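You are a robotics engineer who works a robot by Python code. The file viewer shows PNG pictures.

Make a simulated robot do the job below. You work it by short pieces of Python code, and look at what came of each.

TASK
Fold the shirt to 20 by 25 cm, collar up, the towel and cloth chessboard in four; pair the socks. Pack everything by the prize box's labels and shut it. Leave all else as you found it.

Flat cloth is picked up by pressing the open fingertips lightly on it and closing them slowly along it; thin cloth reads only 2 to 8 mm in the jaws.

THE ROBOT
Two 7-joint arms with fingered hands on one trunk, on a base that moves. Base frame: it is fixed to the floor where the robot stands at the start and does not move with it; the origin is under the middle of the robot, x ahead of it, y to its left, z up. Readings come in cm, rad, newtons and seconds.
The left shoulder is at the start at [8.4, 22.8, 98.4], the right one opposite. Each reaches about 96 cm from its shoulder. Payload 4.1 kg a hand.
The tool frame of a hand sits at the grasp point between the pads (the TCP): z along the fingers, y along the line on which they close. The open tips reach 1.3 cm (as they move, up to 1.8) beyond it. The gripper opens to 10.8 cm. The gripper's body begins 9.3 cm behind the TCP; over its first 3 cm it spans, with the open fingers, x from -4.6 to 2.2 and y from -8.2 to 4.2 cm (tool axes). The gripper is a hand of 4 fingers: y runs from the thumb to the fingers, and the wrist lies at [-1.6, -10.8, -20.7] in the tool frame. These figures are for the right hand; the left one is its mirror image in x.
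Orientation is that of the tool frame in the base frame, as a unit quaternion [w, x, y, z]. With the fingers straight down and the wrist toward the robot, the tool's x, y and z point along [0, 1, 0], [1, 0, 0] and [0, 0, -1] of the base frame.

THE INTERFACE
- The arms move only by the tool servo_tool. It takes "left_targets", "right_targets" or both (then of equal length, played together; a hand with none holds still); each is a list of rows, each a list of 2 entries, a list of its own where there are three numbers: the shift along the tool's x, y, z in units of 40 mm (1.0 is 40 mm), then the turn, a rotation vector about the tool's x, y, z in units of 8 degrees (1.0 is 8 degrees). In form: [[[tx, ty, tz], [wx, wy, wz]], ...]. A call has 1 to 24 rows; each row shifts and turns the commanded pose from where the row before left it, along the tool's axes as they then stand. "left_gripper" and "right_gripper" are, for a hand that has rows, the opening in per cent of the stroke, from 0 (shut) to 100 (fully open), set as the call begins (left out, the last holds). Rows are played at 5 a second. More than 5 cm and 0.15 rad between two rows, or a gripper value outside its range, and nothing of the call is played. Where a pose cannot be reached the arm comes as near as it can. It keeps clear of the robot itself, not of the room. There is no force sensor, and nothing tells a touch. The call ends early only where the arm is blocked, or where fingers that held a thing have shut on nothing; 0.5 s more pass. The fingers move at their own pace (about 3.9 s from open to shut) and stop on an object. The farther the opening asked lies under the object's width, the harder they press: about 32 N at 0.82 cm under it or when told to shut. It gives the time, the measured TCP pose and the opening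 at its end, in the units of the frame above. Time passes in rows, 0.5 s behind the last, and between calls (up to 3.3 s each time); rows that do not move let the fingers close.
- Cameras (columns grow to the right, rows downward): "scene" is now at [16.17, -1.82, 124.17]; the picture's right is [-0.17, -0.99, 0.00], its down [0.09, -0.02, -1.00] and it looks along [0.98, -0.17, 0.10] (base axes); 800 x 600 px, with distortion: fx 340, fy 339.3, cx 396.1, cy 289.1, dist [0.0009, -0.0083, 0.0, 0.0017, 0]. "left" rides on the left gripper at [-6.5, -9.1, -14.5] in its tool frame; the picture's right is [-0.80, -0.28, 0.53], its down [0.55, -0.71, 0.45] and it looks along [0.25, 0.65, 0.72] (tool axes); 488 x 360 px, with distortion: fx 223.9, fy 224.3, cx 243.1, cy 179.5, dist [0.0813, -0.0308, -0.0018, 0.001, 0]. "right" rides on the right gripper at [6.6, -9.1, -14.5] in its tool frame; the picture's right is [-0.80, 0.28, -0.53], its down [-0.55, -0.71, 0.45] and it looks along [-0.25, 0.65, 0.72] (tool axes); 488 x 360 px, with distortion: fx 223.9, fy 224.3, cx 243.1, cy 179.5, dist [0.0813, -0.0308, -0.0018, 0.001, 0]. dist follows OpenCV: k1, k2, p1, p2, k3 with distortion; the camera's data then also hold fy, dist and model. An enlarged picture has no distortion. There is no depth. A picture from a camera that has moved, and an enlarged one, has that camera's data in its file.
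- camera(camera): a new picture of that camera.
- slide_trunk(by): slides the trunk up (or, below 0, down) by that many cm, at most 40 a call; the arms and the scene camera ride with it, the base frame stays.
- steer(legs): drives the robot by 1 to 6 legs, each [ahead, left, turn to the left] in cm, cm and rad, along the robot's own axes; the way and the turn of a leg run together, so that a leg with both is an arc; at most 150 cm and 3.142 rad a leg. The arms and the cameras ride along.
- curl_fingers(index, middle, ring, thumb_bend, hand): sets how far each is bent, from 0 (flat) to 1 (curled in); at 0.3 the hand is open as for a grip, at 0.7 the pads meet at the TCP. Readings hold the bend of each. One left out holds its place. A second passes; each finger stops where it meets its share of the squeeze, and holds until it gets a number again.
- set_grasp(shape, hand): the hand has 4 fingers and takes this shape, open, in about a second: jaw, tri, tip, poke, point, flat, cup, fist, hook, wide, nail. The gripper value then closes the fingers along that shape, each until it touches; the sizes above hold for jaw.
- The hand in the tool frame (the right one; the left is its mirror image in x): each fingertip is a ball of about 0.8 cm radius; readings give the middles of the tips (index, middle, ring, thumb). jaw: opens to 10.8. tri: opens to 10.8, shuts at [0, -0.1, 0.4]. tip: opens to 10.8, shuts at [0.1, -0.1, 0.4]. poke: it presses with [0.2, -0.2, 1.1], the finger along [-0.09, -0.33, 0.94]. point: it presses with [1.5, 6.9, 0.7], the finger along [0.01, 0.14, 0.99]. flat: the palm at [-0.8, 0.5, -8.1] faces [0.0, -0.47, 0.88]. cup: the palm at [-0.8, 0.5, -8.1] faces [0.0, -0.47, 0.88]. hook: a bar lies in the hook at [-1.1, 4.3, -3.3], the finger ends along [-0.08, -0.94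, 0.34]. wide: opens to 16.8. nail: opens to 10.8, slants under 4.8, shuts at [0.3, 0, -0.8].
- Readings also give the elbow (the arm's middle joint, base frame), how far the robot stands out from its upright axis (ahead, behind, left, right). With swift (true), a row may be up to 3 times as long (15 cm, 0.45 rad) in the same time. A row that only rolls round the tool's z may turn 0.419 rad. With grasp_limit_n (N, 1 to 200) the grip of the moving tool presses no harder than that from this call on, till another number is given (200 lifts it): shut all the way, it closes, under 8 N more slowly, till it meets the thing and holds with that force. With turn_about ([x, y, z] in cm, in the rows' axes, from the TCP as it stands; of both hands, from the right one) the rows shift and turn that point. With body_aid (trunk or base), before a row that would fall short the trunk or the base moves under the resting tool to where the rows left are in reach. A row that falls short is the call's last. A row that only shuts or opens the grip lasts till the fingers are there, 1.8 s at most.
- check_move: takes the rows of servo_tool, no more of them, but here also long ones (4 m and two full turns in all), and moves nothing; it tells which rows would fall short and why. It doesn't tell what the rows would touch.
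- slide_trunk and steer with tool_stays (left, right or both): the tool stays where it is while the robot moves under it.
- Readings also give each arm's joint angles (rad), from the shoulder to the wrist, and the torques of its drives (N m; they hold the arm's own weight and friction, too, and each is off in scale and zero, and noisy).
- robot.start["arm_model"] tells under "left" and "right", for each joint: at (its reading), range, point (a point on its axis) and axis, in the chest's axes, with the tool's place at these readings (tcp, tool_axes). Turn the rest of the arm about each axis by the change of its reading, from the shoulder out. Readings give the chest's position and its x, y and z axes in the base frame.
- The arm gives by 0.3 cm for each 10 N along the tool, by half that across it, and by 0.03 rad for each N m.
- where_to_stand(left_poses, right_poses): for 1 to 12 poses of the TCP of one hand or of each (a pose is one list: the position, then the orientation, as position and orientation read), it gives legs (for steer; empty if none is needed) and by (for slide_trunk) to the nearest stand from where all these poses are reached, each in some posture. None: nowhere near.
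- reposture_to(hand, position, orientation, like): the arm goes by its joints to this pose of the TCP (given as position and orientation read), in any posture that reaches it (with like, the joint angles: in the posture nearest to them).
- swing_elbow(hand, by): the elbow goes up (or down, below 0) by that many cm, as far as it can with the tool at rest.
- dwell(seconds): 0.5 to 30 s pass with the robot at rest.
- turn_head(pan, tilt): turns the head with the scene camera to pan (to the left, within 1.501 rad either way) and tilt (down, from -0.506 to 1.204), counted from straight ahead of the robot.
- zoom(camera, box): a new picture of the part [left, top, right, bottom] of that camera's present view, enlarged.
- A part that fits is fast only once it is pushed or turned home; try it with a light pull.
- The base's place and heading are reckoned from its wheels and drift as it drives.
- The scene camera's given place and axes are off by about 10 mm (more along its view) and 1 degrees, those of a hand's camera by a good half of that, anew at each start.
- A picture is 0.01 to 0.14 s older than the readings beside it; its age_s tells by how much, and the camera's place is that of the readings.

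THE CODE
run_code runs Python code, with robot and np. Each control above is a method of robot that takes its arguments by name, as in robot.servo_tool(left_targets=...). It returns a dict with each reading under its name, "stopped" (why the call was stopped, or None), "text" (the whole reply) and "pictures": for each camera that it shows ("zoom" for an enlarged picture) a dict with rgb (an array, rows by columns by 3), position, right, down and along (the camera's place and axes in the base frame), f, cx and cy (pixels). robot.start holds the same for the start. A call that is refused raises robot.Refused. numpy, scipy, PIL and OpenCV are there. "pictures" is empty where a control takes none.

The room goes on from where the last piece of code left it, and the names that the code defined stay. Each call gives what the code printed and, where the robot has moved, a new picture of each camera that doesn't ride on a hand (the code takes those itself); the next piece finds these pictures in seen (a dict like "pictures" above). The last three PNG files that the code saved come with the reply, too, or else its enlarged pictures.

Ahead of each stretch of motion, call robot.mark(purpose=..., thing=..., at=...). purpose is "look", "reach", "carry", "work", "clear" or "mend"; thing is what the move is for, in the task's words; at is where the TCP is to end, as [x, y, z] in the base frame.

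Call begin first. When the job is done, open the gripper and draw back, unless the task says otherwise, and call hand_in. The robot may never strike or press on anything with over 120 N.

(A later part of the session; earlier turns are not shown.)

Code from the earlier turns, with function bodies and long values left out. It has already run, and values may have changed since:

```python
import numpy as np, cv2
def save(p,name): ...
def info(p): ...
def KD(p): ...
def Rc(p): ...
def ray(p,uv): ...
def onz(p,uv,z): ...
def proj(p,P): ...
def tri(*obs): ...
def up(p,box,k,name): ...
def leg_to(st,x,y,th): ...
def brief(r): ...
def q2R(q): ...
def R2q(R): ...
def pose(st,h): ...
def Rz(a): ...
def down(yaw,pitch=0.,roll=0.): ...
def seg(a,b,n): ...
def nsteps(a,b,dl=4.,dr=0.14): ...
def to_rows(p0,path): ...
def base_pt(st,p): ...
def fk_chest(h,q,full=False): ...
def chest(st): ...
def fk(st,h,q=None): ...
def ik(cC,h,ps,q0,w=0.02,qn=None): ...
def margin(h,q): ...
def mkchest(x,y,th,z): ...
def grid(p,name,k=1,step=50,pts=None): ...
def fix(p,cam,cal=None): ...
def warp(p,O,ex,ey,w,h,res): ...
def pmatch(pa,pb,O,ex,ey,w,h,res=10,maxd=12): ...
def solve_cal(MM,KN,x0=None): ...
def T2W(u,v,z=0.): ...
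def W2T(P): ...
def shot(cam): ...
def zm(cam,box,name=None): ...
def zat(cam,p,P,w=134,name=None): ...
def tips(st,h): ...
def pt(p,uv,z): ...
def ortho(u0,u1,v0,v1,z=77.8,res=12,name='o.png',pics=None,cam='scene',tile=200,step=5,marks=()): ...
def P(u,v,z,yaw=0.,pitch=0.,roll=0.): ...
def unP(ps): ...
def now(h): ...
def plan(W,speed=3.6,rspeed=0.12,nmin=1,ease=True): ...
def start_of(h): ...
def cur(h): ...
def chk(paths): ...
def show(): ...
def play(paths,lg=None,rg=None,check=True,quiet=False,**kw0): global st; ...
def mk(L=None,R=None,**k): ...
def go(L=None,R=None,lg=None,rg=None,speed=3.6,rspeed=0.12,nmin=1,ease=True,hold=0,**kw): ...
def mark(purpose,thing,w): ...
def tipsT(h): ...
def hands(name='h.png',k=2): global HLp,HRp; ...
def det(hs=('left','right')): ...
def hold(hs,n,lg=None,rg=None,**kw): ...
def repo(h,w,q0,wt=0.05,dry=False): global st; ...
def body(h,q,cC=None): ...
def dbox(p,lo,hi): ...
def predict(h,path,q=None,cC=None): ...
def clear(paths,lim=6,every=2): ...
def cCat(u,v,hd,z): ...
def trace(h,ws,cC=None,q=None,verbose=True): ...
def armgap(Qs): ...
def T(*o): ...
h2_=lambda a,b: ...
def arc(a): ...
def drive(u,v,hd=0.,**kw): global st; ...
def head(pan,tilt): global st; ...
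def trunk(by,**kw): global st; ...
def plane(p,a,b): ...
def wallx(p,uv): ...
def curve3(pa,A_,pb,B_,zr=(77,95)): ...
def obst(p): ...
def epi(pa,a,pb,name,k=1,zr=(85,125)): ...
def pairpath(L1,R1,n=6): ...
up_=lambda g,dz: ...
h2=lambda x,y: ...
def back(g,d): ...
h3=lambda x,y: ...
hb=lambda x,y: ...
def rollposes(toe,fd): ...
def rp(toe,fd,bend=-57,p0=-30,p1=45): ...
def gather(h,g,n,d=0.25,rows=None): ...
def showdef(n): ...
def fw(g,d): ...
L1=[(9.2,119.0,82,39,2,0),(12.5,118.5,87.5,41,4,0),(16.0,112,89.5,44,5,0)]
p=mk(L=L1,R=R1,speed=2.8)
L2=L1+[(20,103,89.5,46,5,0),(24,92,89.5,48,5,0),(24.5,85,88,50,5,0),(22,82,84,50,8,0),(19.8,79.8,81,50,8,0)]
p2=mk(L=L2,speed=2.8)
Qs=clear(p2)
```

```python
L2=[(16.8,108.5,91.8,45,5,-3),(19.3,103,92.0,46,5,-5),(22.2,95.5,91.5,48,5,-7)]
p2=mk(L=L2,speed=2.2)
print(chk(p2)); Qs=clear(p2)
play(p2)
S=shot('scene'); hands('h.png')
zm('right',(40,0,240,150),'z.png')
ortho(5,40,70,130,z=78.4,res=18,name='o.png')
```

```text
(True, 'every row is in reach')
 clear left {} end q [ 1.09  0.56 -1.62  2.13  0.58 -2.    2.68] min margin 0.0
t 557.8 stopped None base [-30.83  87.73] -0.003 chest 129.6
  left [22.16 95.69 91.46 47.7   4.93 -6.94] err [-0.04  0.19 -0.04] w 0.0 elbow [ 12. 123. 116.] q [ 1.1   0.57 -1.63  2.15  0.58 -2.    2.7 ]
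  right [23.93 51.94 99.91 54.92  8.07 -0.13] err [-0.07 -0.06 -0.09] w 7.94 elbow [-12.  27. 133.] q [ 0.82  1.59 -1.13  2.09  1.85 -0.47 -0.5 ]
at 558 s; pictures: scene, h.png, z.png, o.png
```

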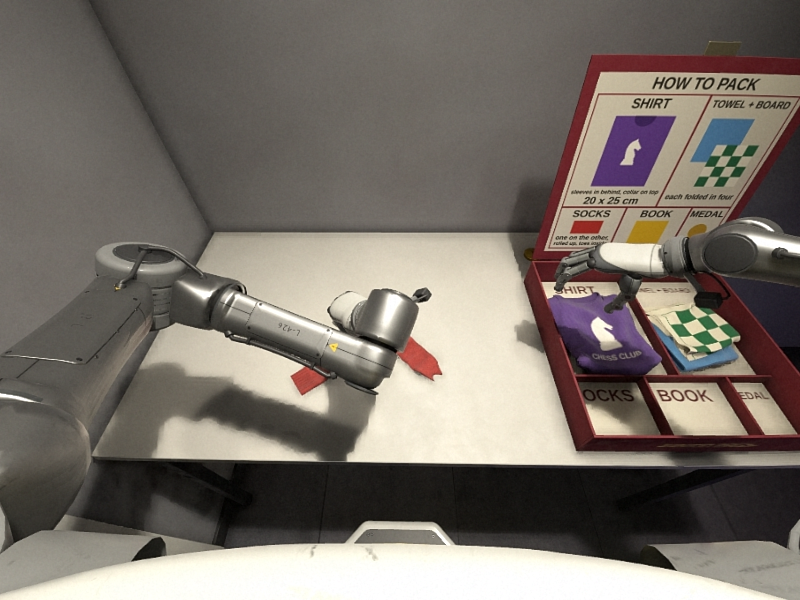

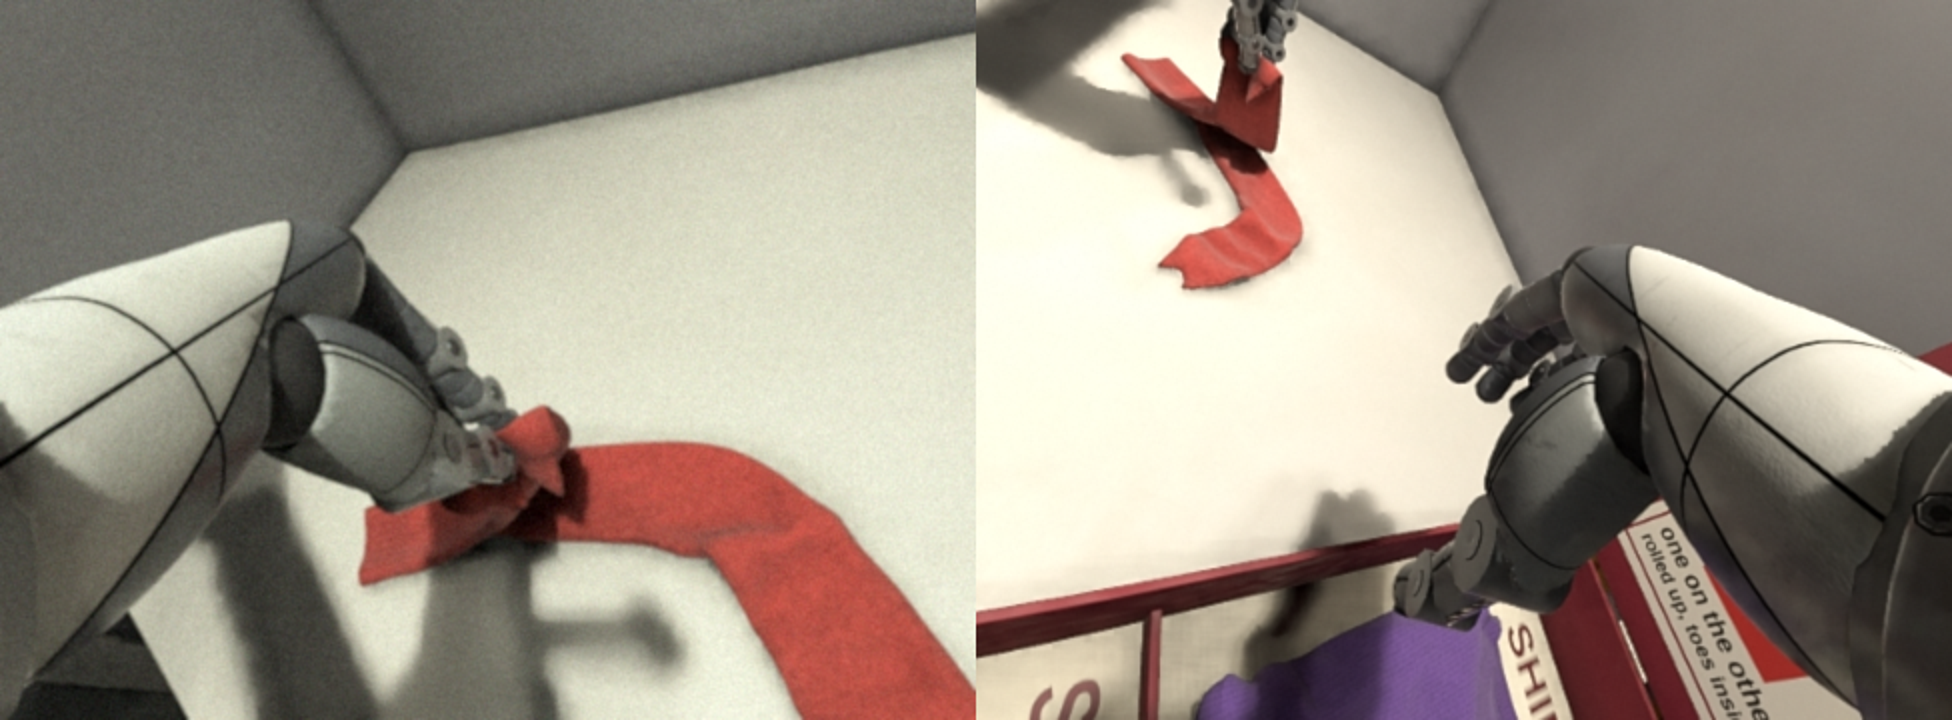

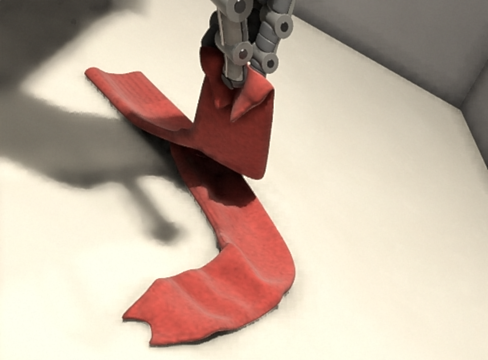

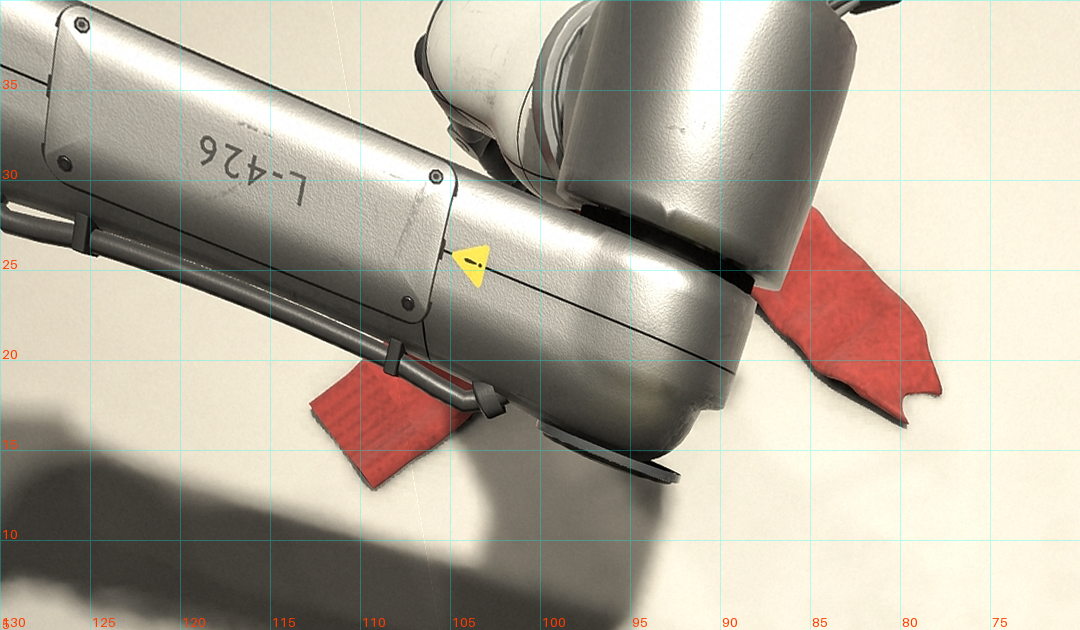

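```python
def hr(x,y): return ((x-976)/2,y/2)
for z in (79,80,81): print('A heel',z,pt(HRp,hr(1271,152),z))
print('A cuff',pt(HRp,hr(1122,56),78.2),pt(HRp,hr(1168,59),78.2),pt(HLp,(360/2,584/2),78.2),pt(HLp,(366/2,508/2),78.2))
print('A ankle',[pt(HRp,hr(1215,105),z) for z in (81,82,83,84)])
ortho(5,40,70,120,z=78.3,res=20,name='o.png',pics=[HRp])
ortho(5,40,70,120,z=78.3,res=20,name='o2.png',pics=[HLp])
```

```text
A heel 79 [ 27.63 101.06  79.  ]
A heel 80 [27.2  99.49 80.  ]
A heel 81 [26.76 97.93 81.  ]
A cuff [ 13.12 109.41  78.2 ] [ 17.34 112.91  78.2 ] [ 12.98 109.91  78.2 ] [ 17.43 113.41  78.2 ]
A ankle [array([ 21.29, 102.64,  81.  ]), array([ 21.02, 100.93,  82.  ]), array([20.75, 99.22, 83.  ]), array([20.48, 97.51, 84.  ])]
at 558 s; pictures: o.png, o2.png
```

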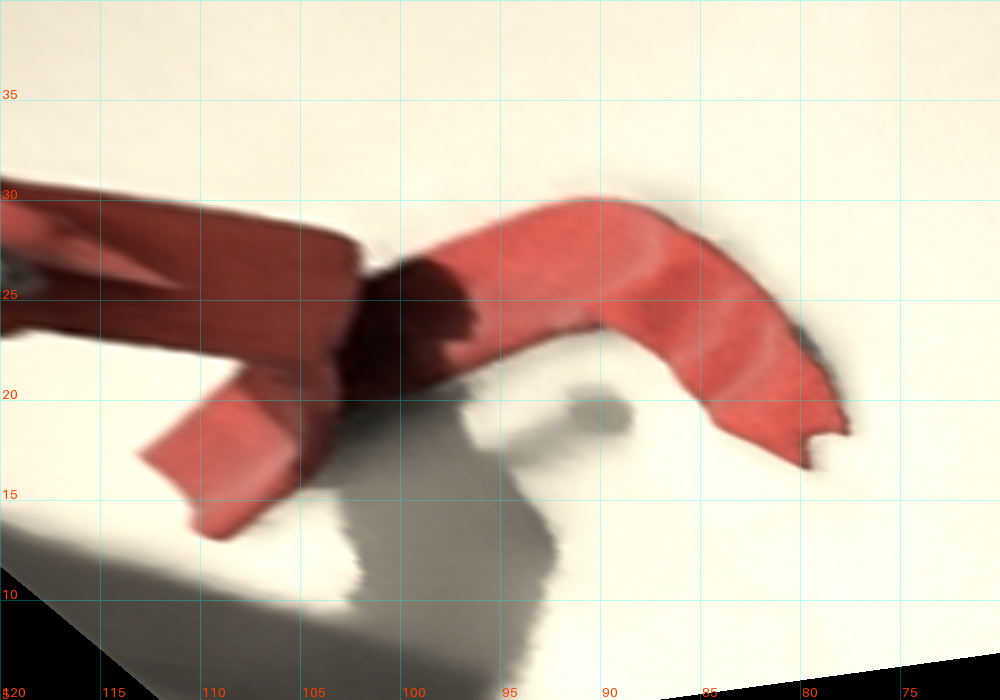

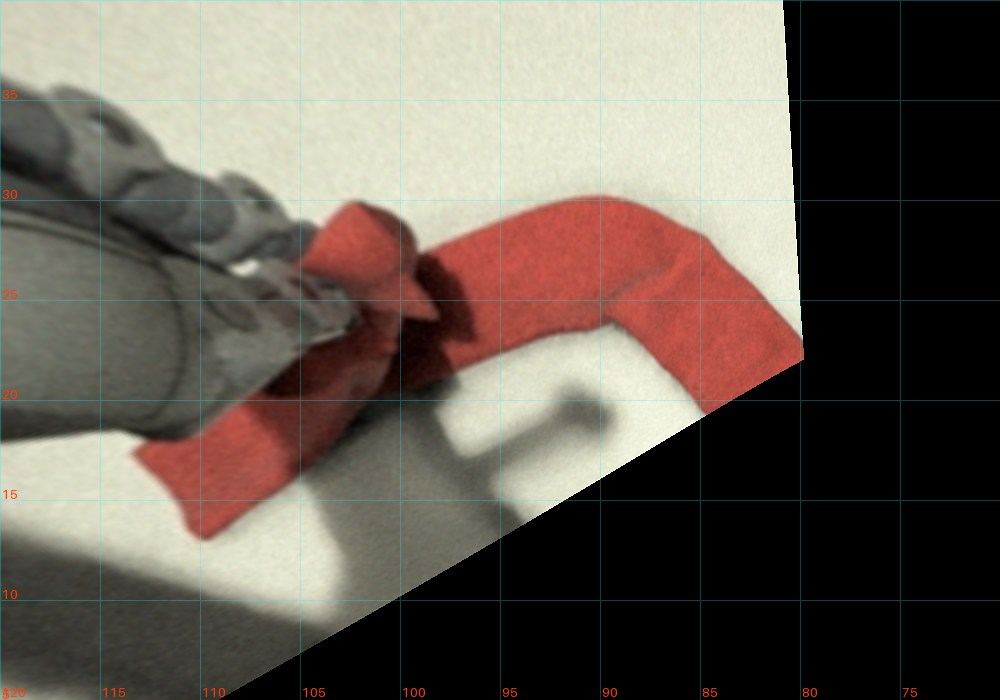

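```python
L3=[(25.4,91.4,91.6,48,5,-7),(27.6,87.9,91.8,46,5,-7),(26.2,86.9,91.6,38,5,-7),(24.4,86.7,91.3,31,5,-7)]
p3=mk(L=L3,speed=1.6,rspeed=0.07)
print(chk(p3)); Qs=clear(p3)
play(p3)
S=shot('scene'); hands('h.png')
ortho(5,40,70,120,z=78.6,res=20,name='o.png',pics=[HRp])
ortho(5,40,70,120,z=78.6,res=20,name='o2.png',pics=[HLp])
```

```text
(True, 'every row is in reach')
 clear left {} end q [ 1.2   0.43 -1.69  2.    0.53 -1.8   2.5 ] min margin 0.02
t 560.5 stopped None base [-30.83  87.73] -0.003 chest 129.66
  left [24.41 86.92 91.26 31.33  4.75 -7.18] err [ 0.01  0.22 -0.04] w 0.0 elbow [ 14. 117. 118.] q [ 1.2   0.44 -1.69  2.01  0.53 -1.81  2.5 ]
  right [23.93 51.94 99.91 54.92  8.07 -0.13] err [-0.07 -0.06 -0.09] w 7.94 elbow [-12.  27. 133.] q [ 0.82  1.59 -1.13  2.09  1.84 -0.47 -0.5 ]
at 561 s; pictures: scene, h.png, o.png, o2.png
```

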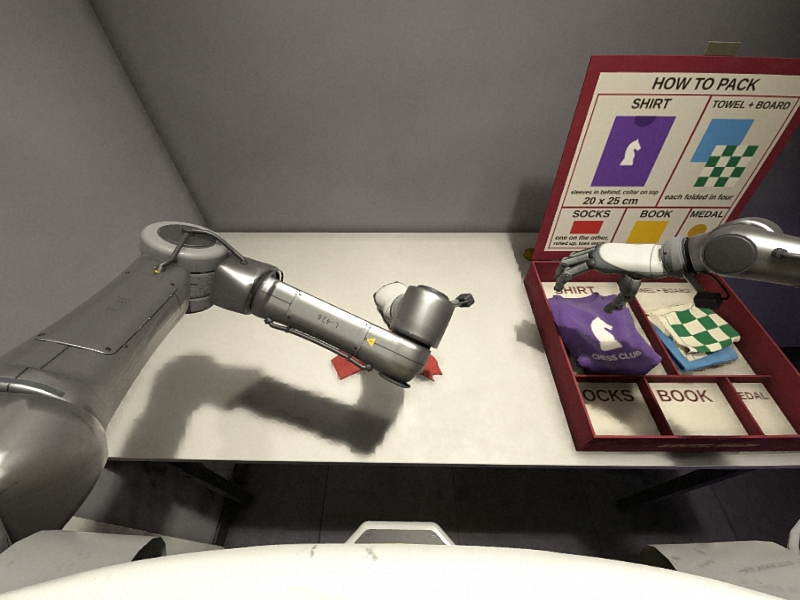

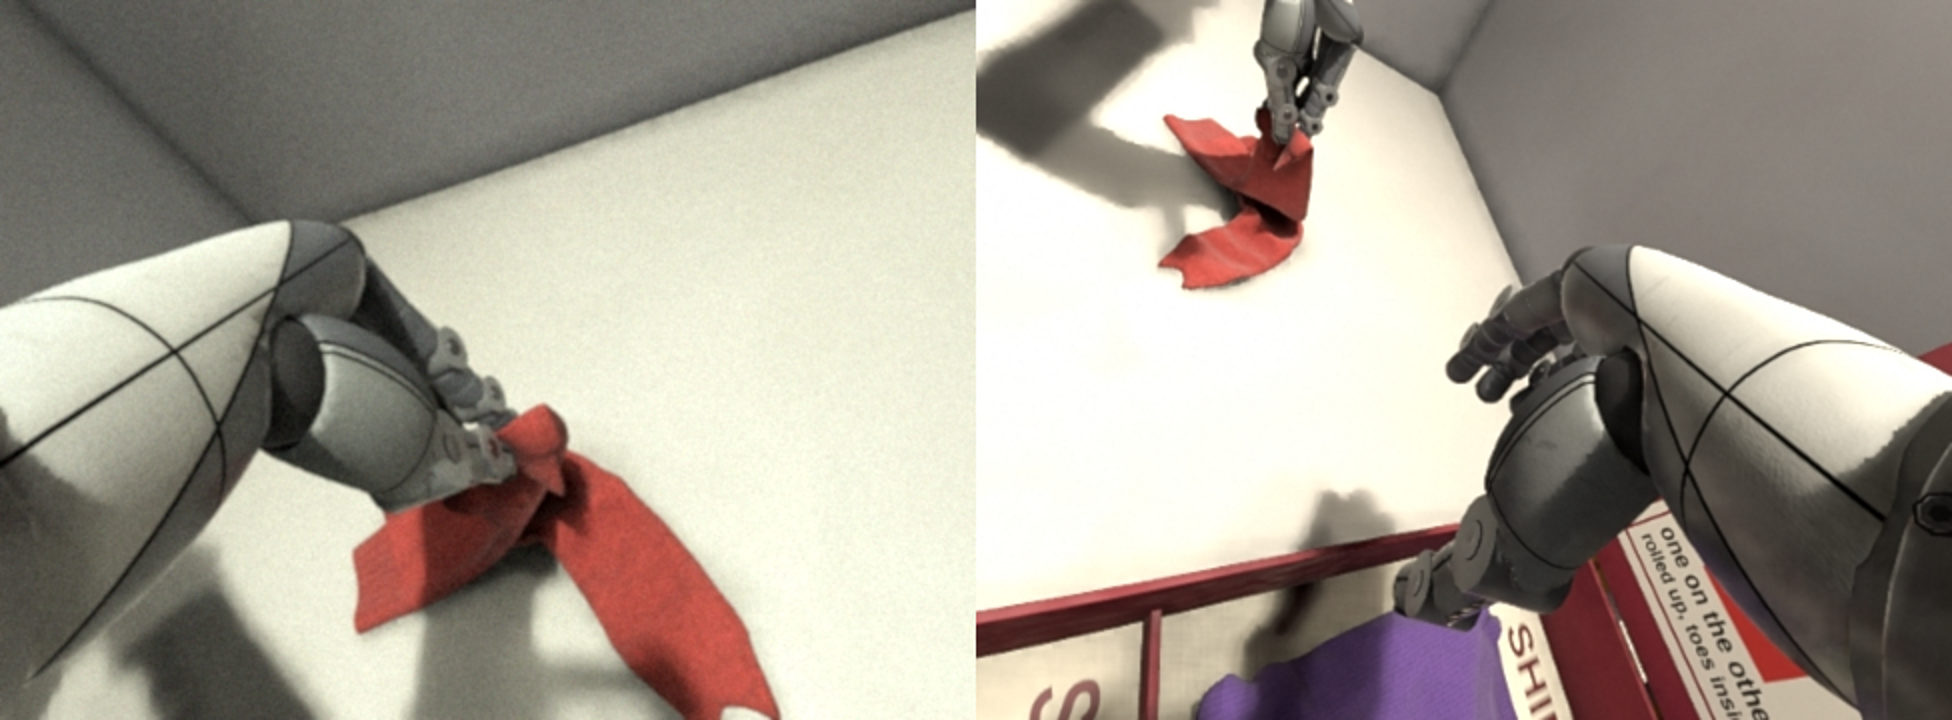

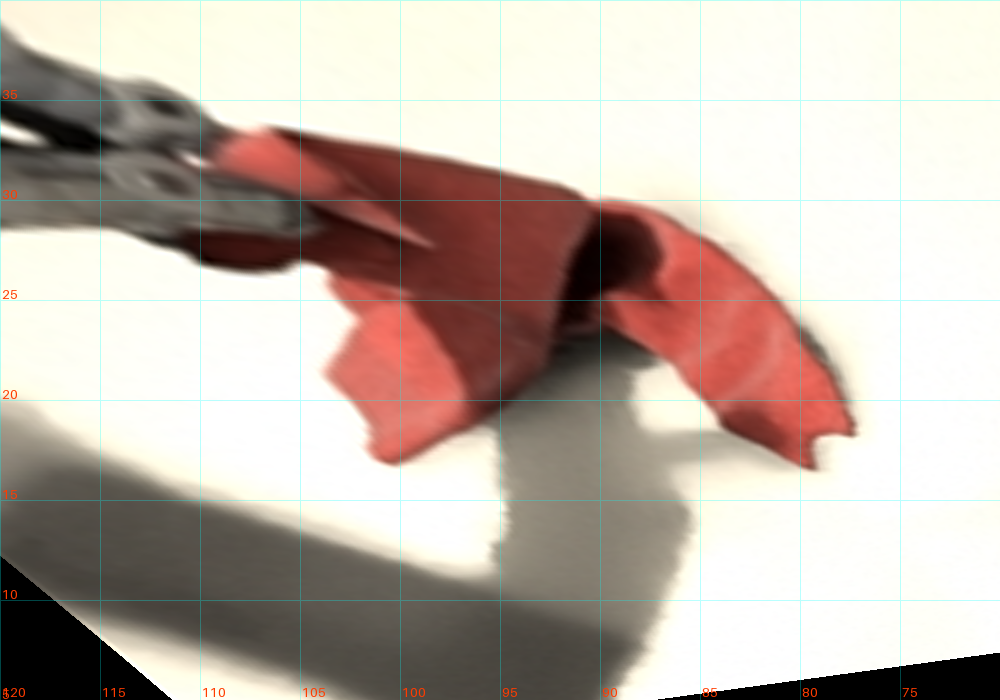

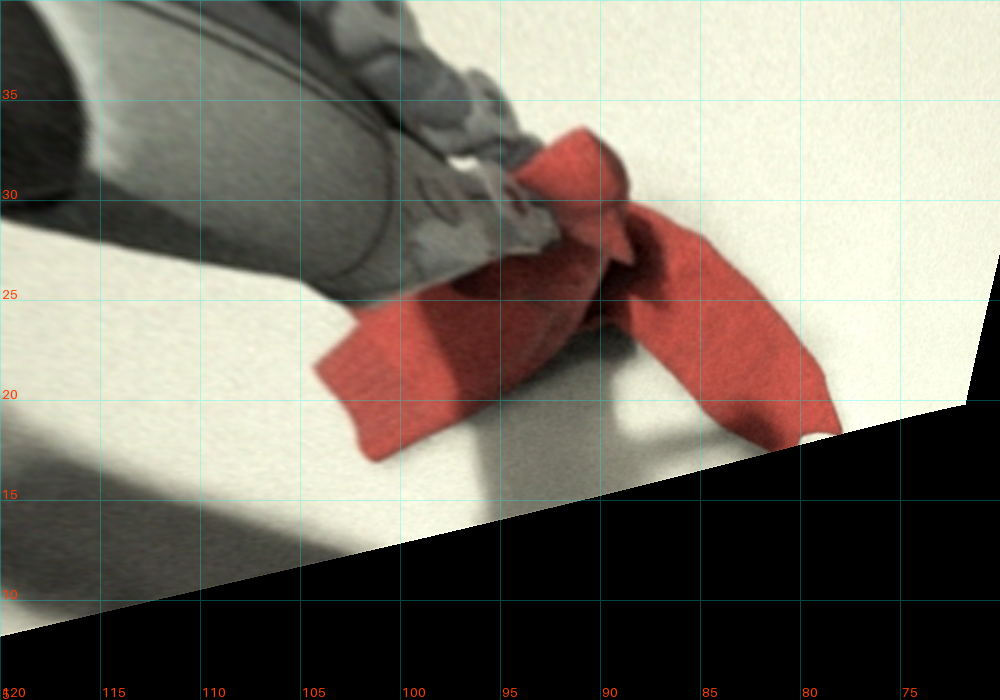

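```python
zm('right',(80,40,190,130),'z.png')
zm('left',(160,220,320,330),'z2.png')
```

```text
at 561 s; pictures: z.png, z2.png
```

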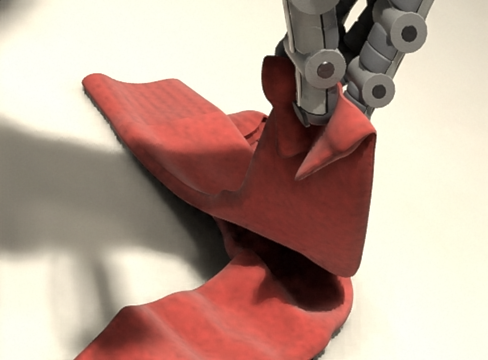

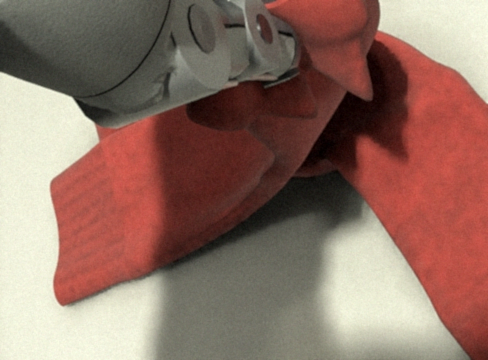

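```python
L4=[(24.7,86.5,89.2,35,5,-6),(23.9,85.4,86.5,42,5,-4),(22.2,83.6,83.6,47,5,-2)]
p4=mk(L=L4,speed=1.3,rspeed=0.06)
print(chk(p4)); Qs=clear(p4)
play(p4)
S=shot('scene'); hands('h.png')
zm('right',(70,45,190,160),'z.png')
ortho(5,40,70,120,z=79.0,res=20,name='o.png',pics=[HRp])
```

```text
(True, 'every row is in reach')
 clear left {} end q [ 1.09  0.19 -1.67  1.68  0.64 -1.93  2.65] min margin 0.08
t 562.7 stopped None base [-30.83  87.73] -0.003 chest 129.52
  left [22.23 83.79 83.57 46.92  4.94 -2.08] err [ 0.03  0.19 -0.03] w 0.0 elbow [ 12. 110. 111.] q [ 1.08  0.2  -1.67  1.7   0.63 -1.94  2.65]
  right [23.94 51.93 99.92 55.02  8.03 -0.03] err [-0.06 -0.07 -0.08] w 7.94 elbow [-12.  27. 133.] q [ 0.82  1.59 -1.13  2.1   1.84 -0.47 -0.5 ]
at 563 s; pictures: scene, h.png, z.png, o.png
```

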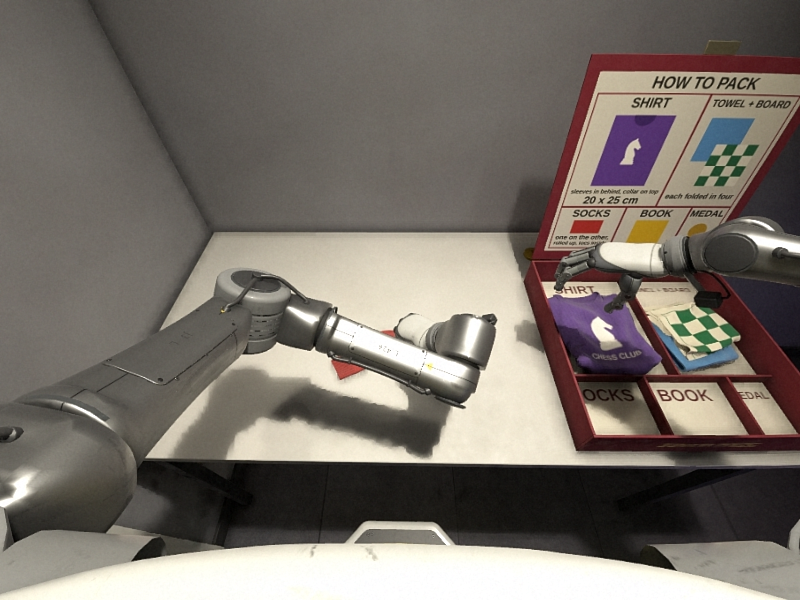

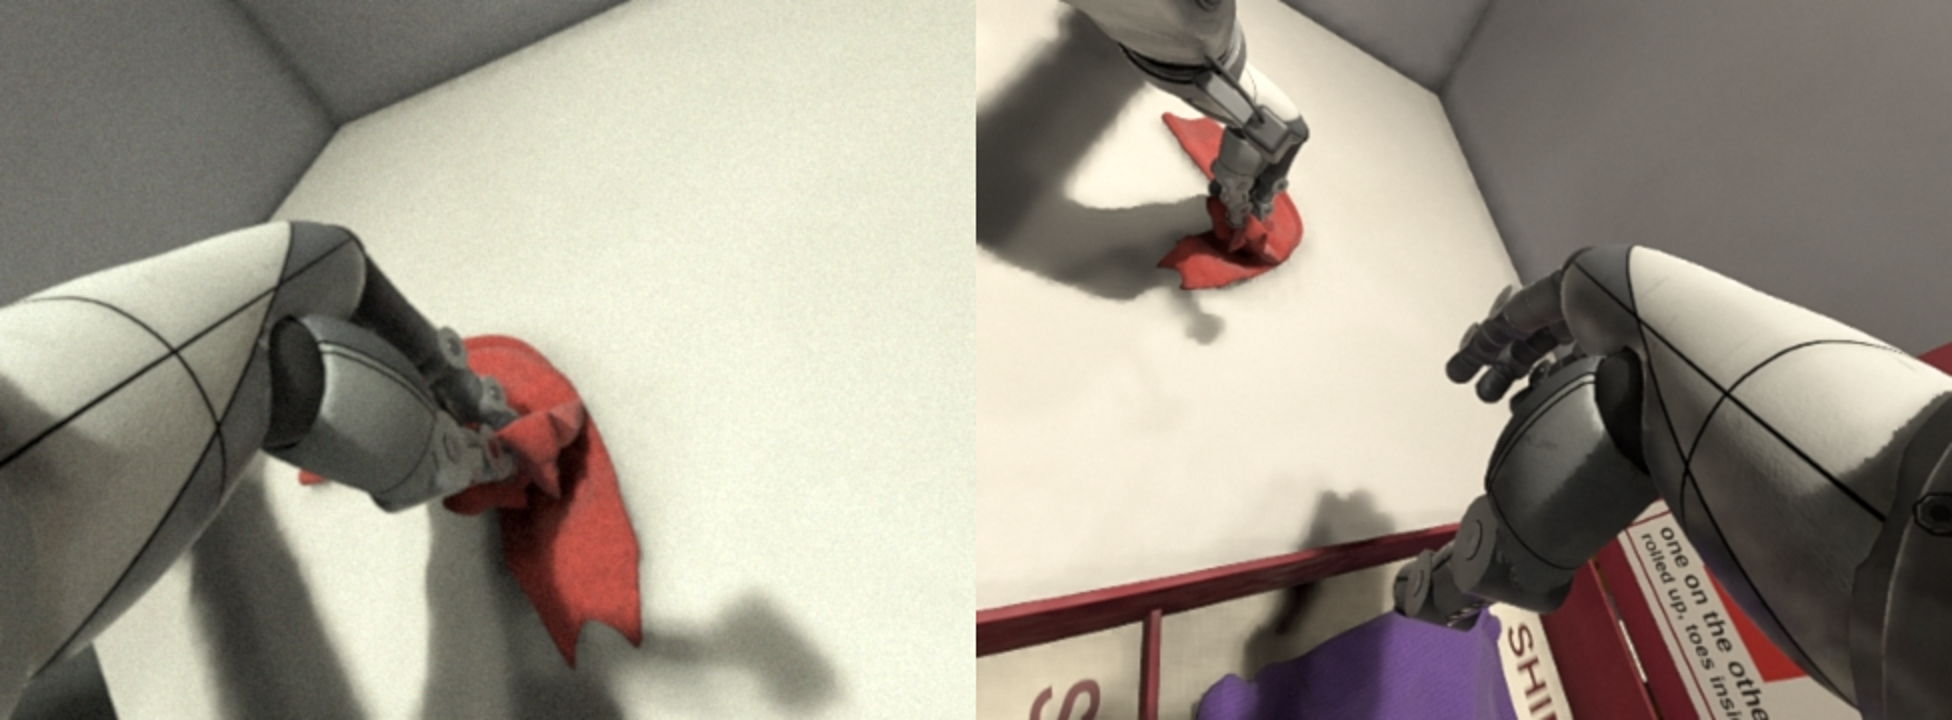

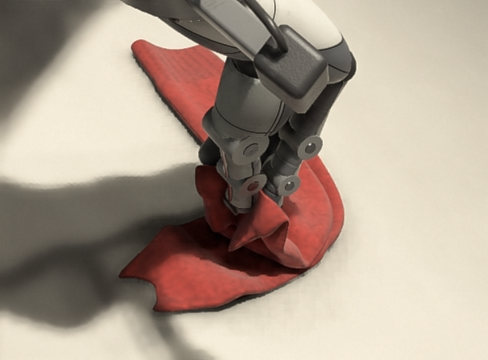

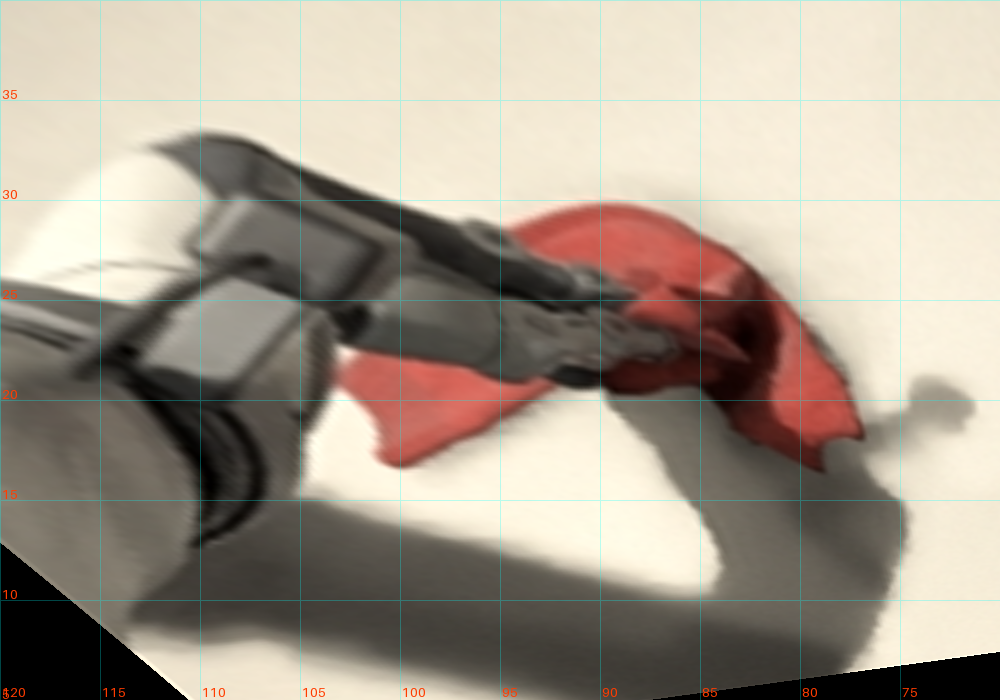

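```python
gE=(20.5,81.8,80.5,48,1,0)
go(L=[(21.0,82.3,81.8,48,3,0),gE],speed=1.0,rspeed=0.05)
hands('h.png')
zm('right',(70,65,190,160),'z.png')
```

```text
t 564.6 stopped None base [-30.83  87.73] -0.003 chest 129.6
  left [20.57 82.   80.46 48.16  1.08  0.12] err [ 0.07  0.2  -0.04] w 0.0 elbow [ 10. 108. 110.] q [ 1.05  0.14 -1.67  1.61  0.67 -1.88  2.64]
  right [23.93 51.93 99.91 55.02  8.03 -0.03] err [-0.07 -0.07 -0.09] w 7.94 elbow [-12.  27. 133.] q [ 0.82  1.59 -1.13  2.09  1.84 -0.47 -0.5 ]
at 565 s; pictures: scene, h.png, z.png
```

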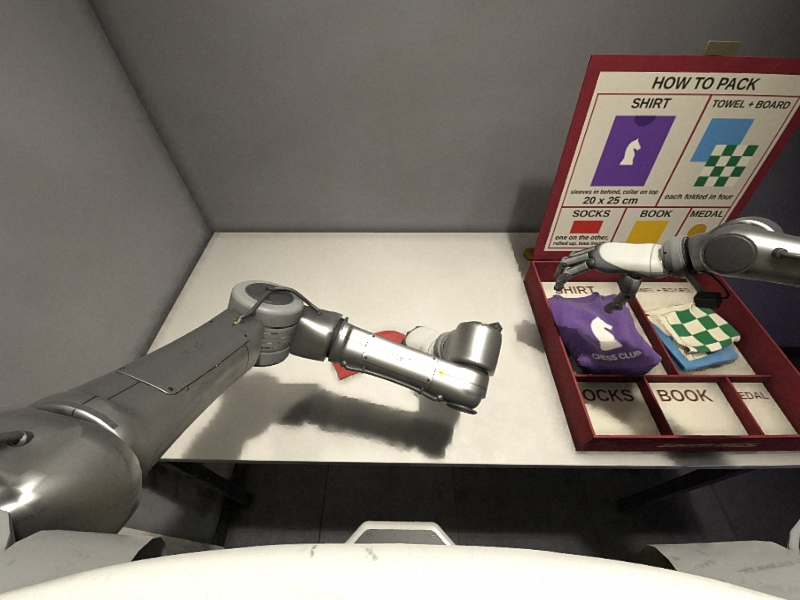

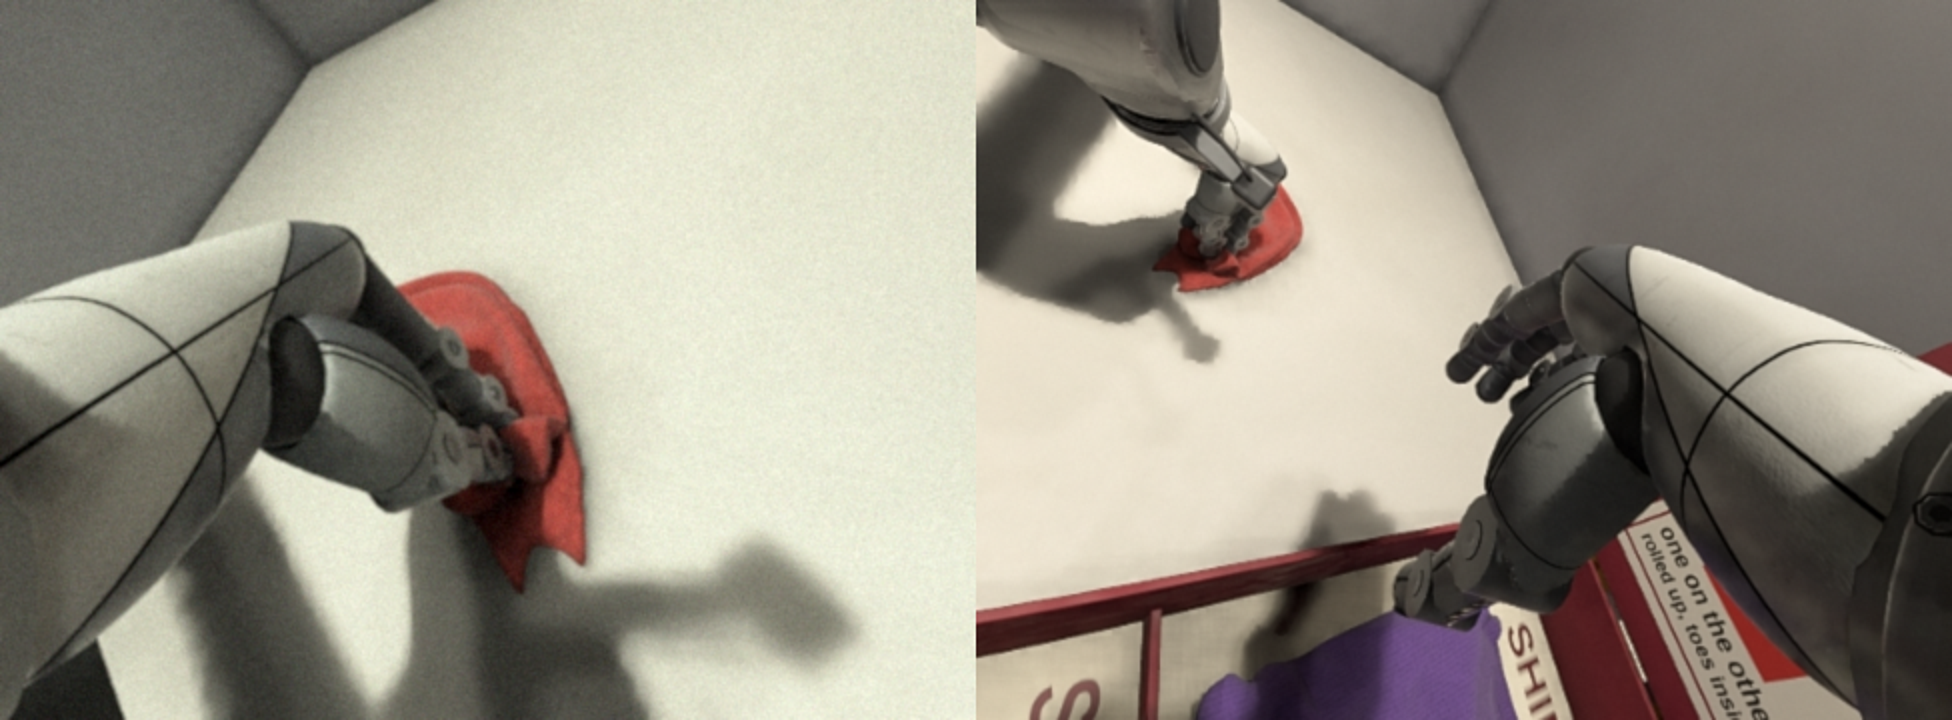

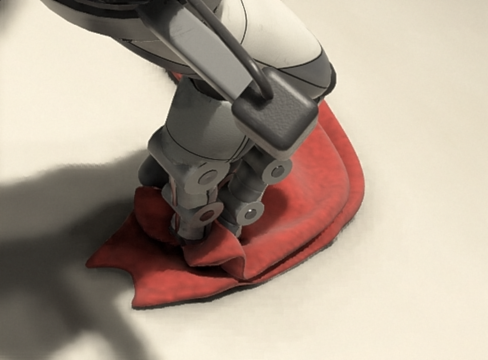

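```python
g=(gE[0],gE[1],80.4,48,1,0)
play({'left':[P(*back(g,d)) for d in (0,0.1,0.3,0.5,0.75,1.0,1.25,1.5,1.7,1.8)]},lg=55)
hands('h.png')
zm('right',(70,65,190,160),'z.png')
```

```text
t 567.1 stopped None base [-30.83  87.73] -0.003 chest 129.6
  left [19.33 80.64 80.35 48.16  1.08  0.12] err [ 0.04  0.18 -0.05] w 5.94 elbow [ 10. 107. 109.] q [ 1.04  0.1  -1.67  1.6   0.67 -1.9   2.66]
  right [23.94 51.91 99.91 55.02  8.03 -0.03] err [-0.06 -0.09 -0.09] w 7.94 elbow [-12.  27. 133.] q [ 0.82  1.59 -1.13  2.09  1.84 -0.47 -0.5 ]
at 567 s; pictures: scene, h.png, z.png
```

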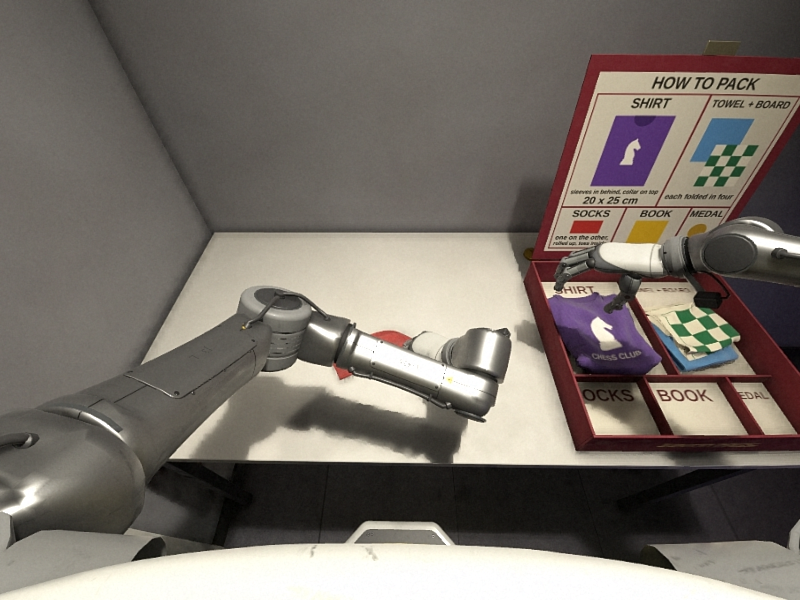

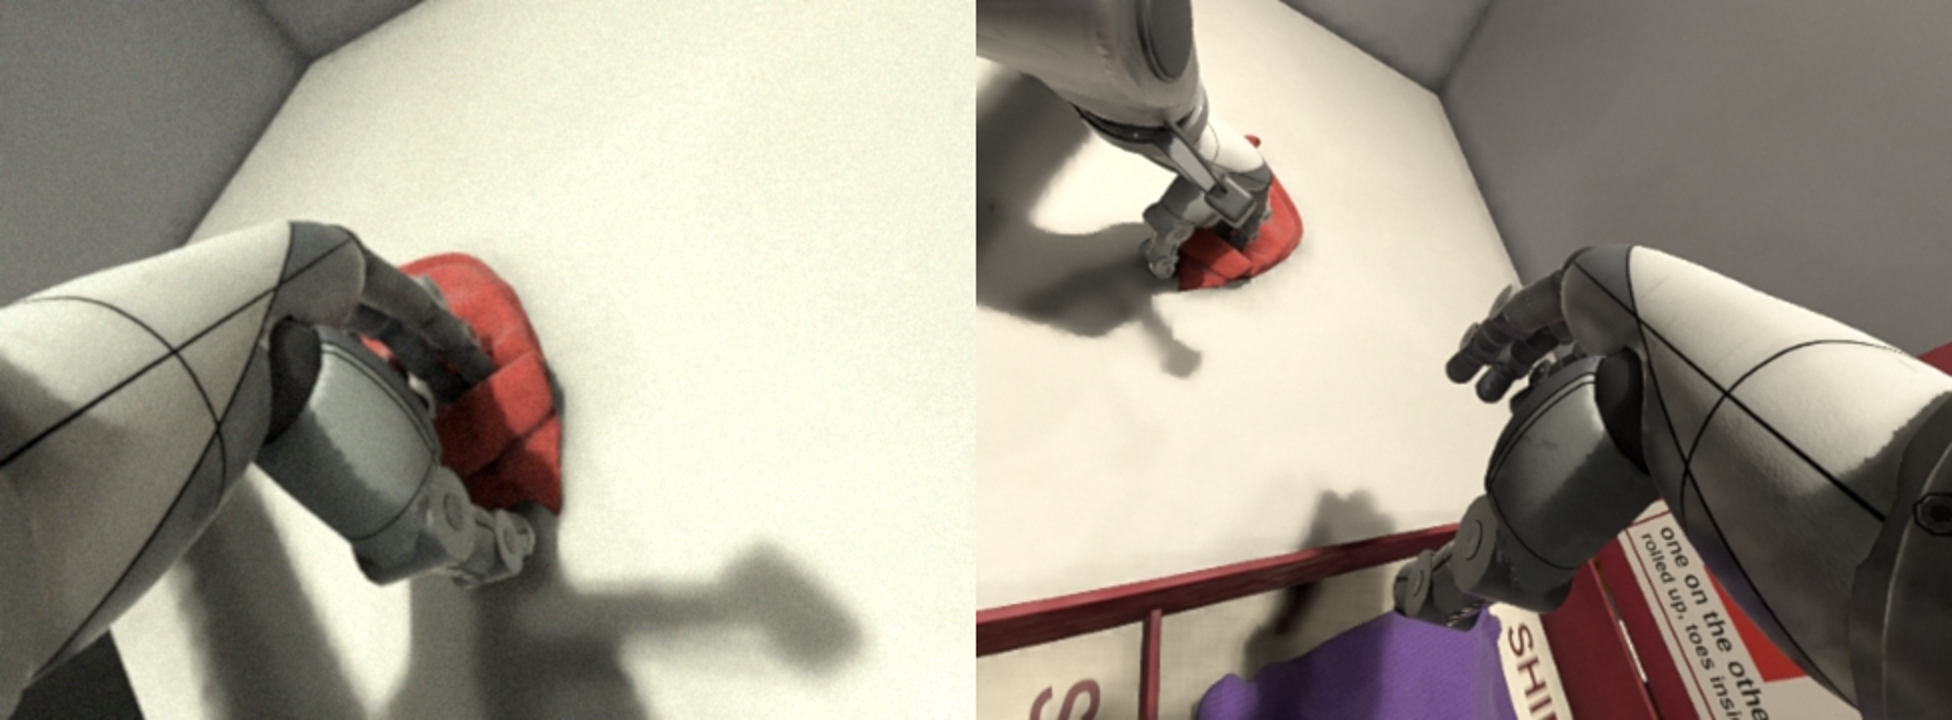

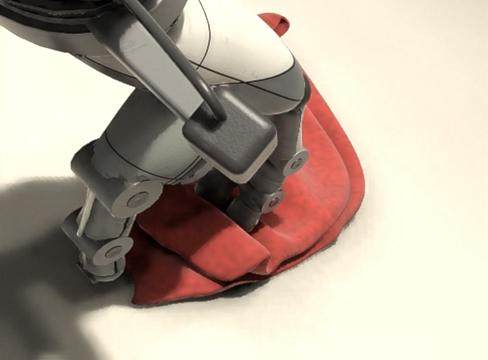

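```python
zm('left',(205,160,305,270),'z.png')
zm('right',(85,100,165,155),'z2.png')
print(tipsT('left'))
```

```text
[[22.58 82.87 80.03]
 [21.22 84.18 80.  ]
 [19.81 85.33 80.36]
 [16.56 78.11 80.01]]
at 567 s; pictures: z.png, z2.png
```

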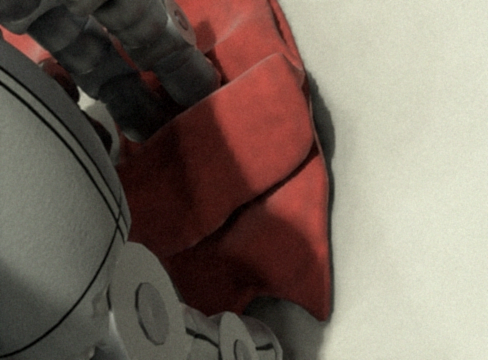

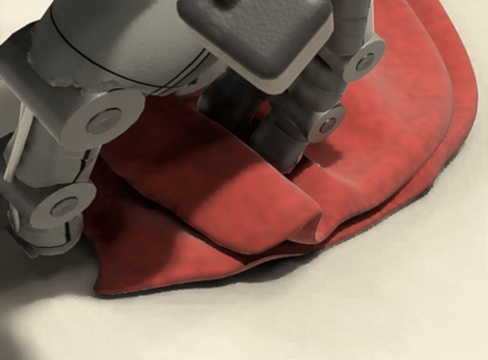

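```python
c=cur('left')
L5=[(c[0]+0.3,c[1]+0.3,84.0,46,1,0),(19,92,88,0,1,0),(19.6,101.0,86.5,-56,1,0)]
p5=mk(L=L5,speed=3.2,rspeed=0.13)
print(chk(p5)); Qs=clear(p5)
mark('reach','sock (cuff of the upper sock)',L5[-1])
play(p5,lg=36)
S=shot('scene'); hands('h.png')
ortho(8,36,70,110,z=78.6,res=26,name='o.png')
zm('right',(70,45,190,160),'z.png')
```

```text
(True, 'every row is in reach')
 clear left {} end q [ 1.28  1.03 -2.11  2.01 -0.12 -0.34  1.54] min margin 0.06
t 570.8 stopped None base [-30.83  87.73] -0.003 chest 129.65
  left [ 19.55 101.27  86.4  -55.77   0.89  -0.21] err [-0.05  0.27 -0.1 ] w 3.97 elbow [  7. 137. 128.] q [ 1.28  1.04 -2.11  2.02 -0.12 -0.35  1.53]
  right [23.93 51.97 99.93 55.02  8.03 -0.03] err [-0.07 -0.03 -0.07] w 7.94 elbow [-12.  27. 133.] q [ 0.82  1.59 -1.13  2.09  1.85 -0.47 -0.5 ]
at 571 s; pictures: scene, h.png, o.png, z.png
```

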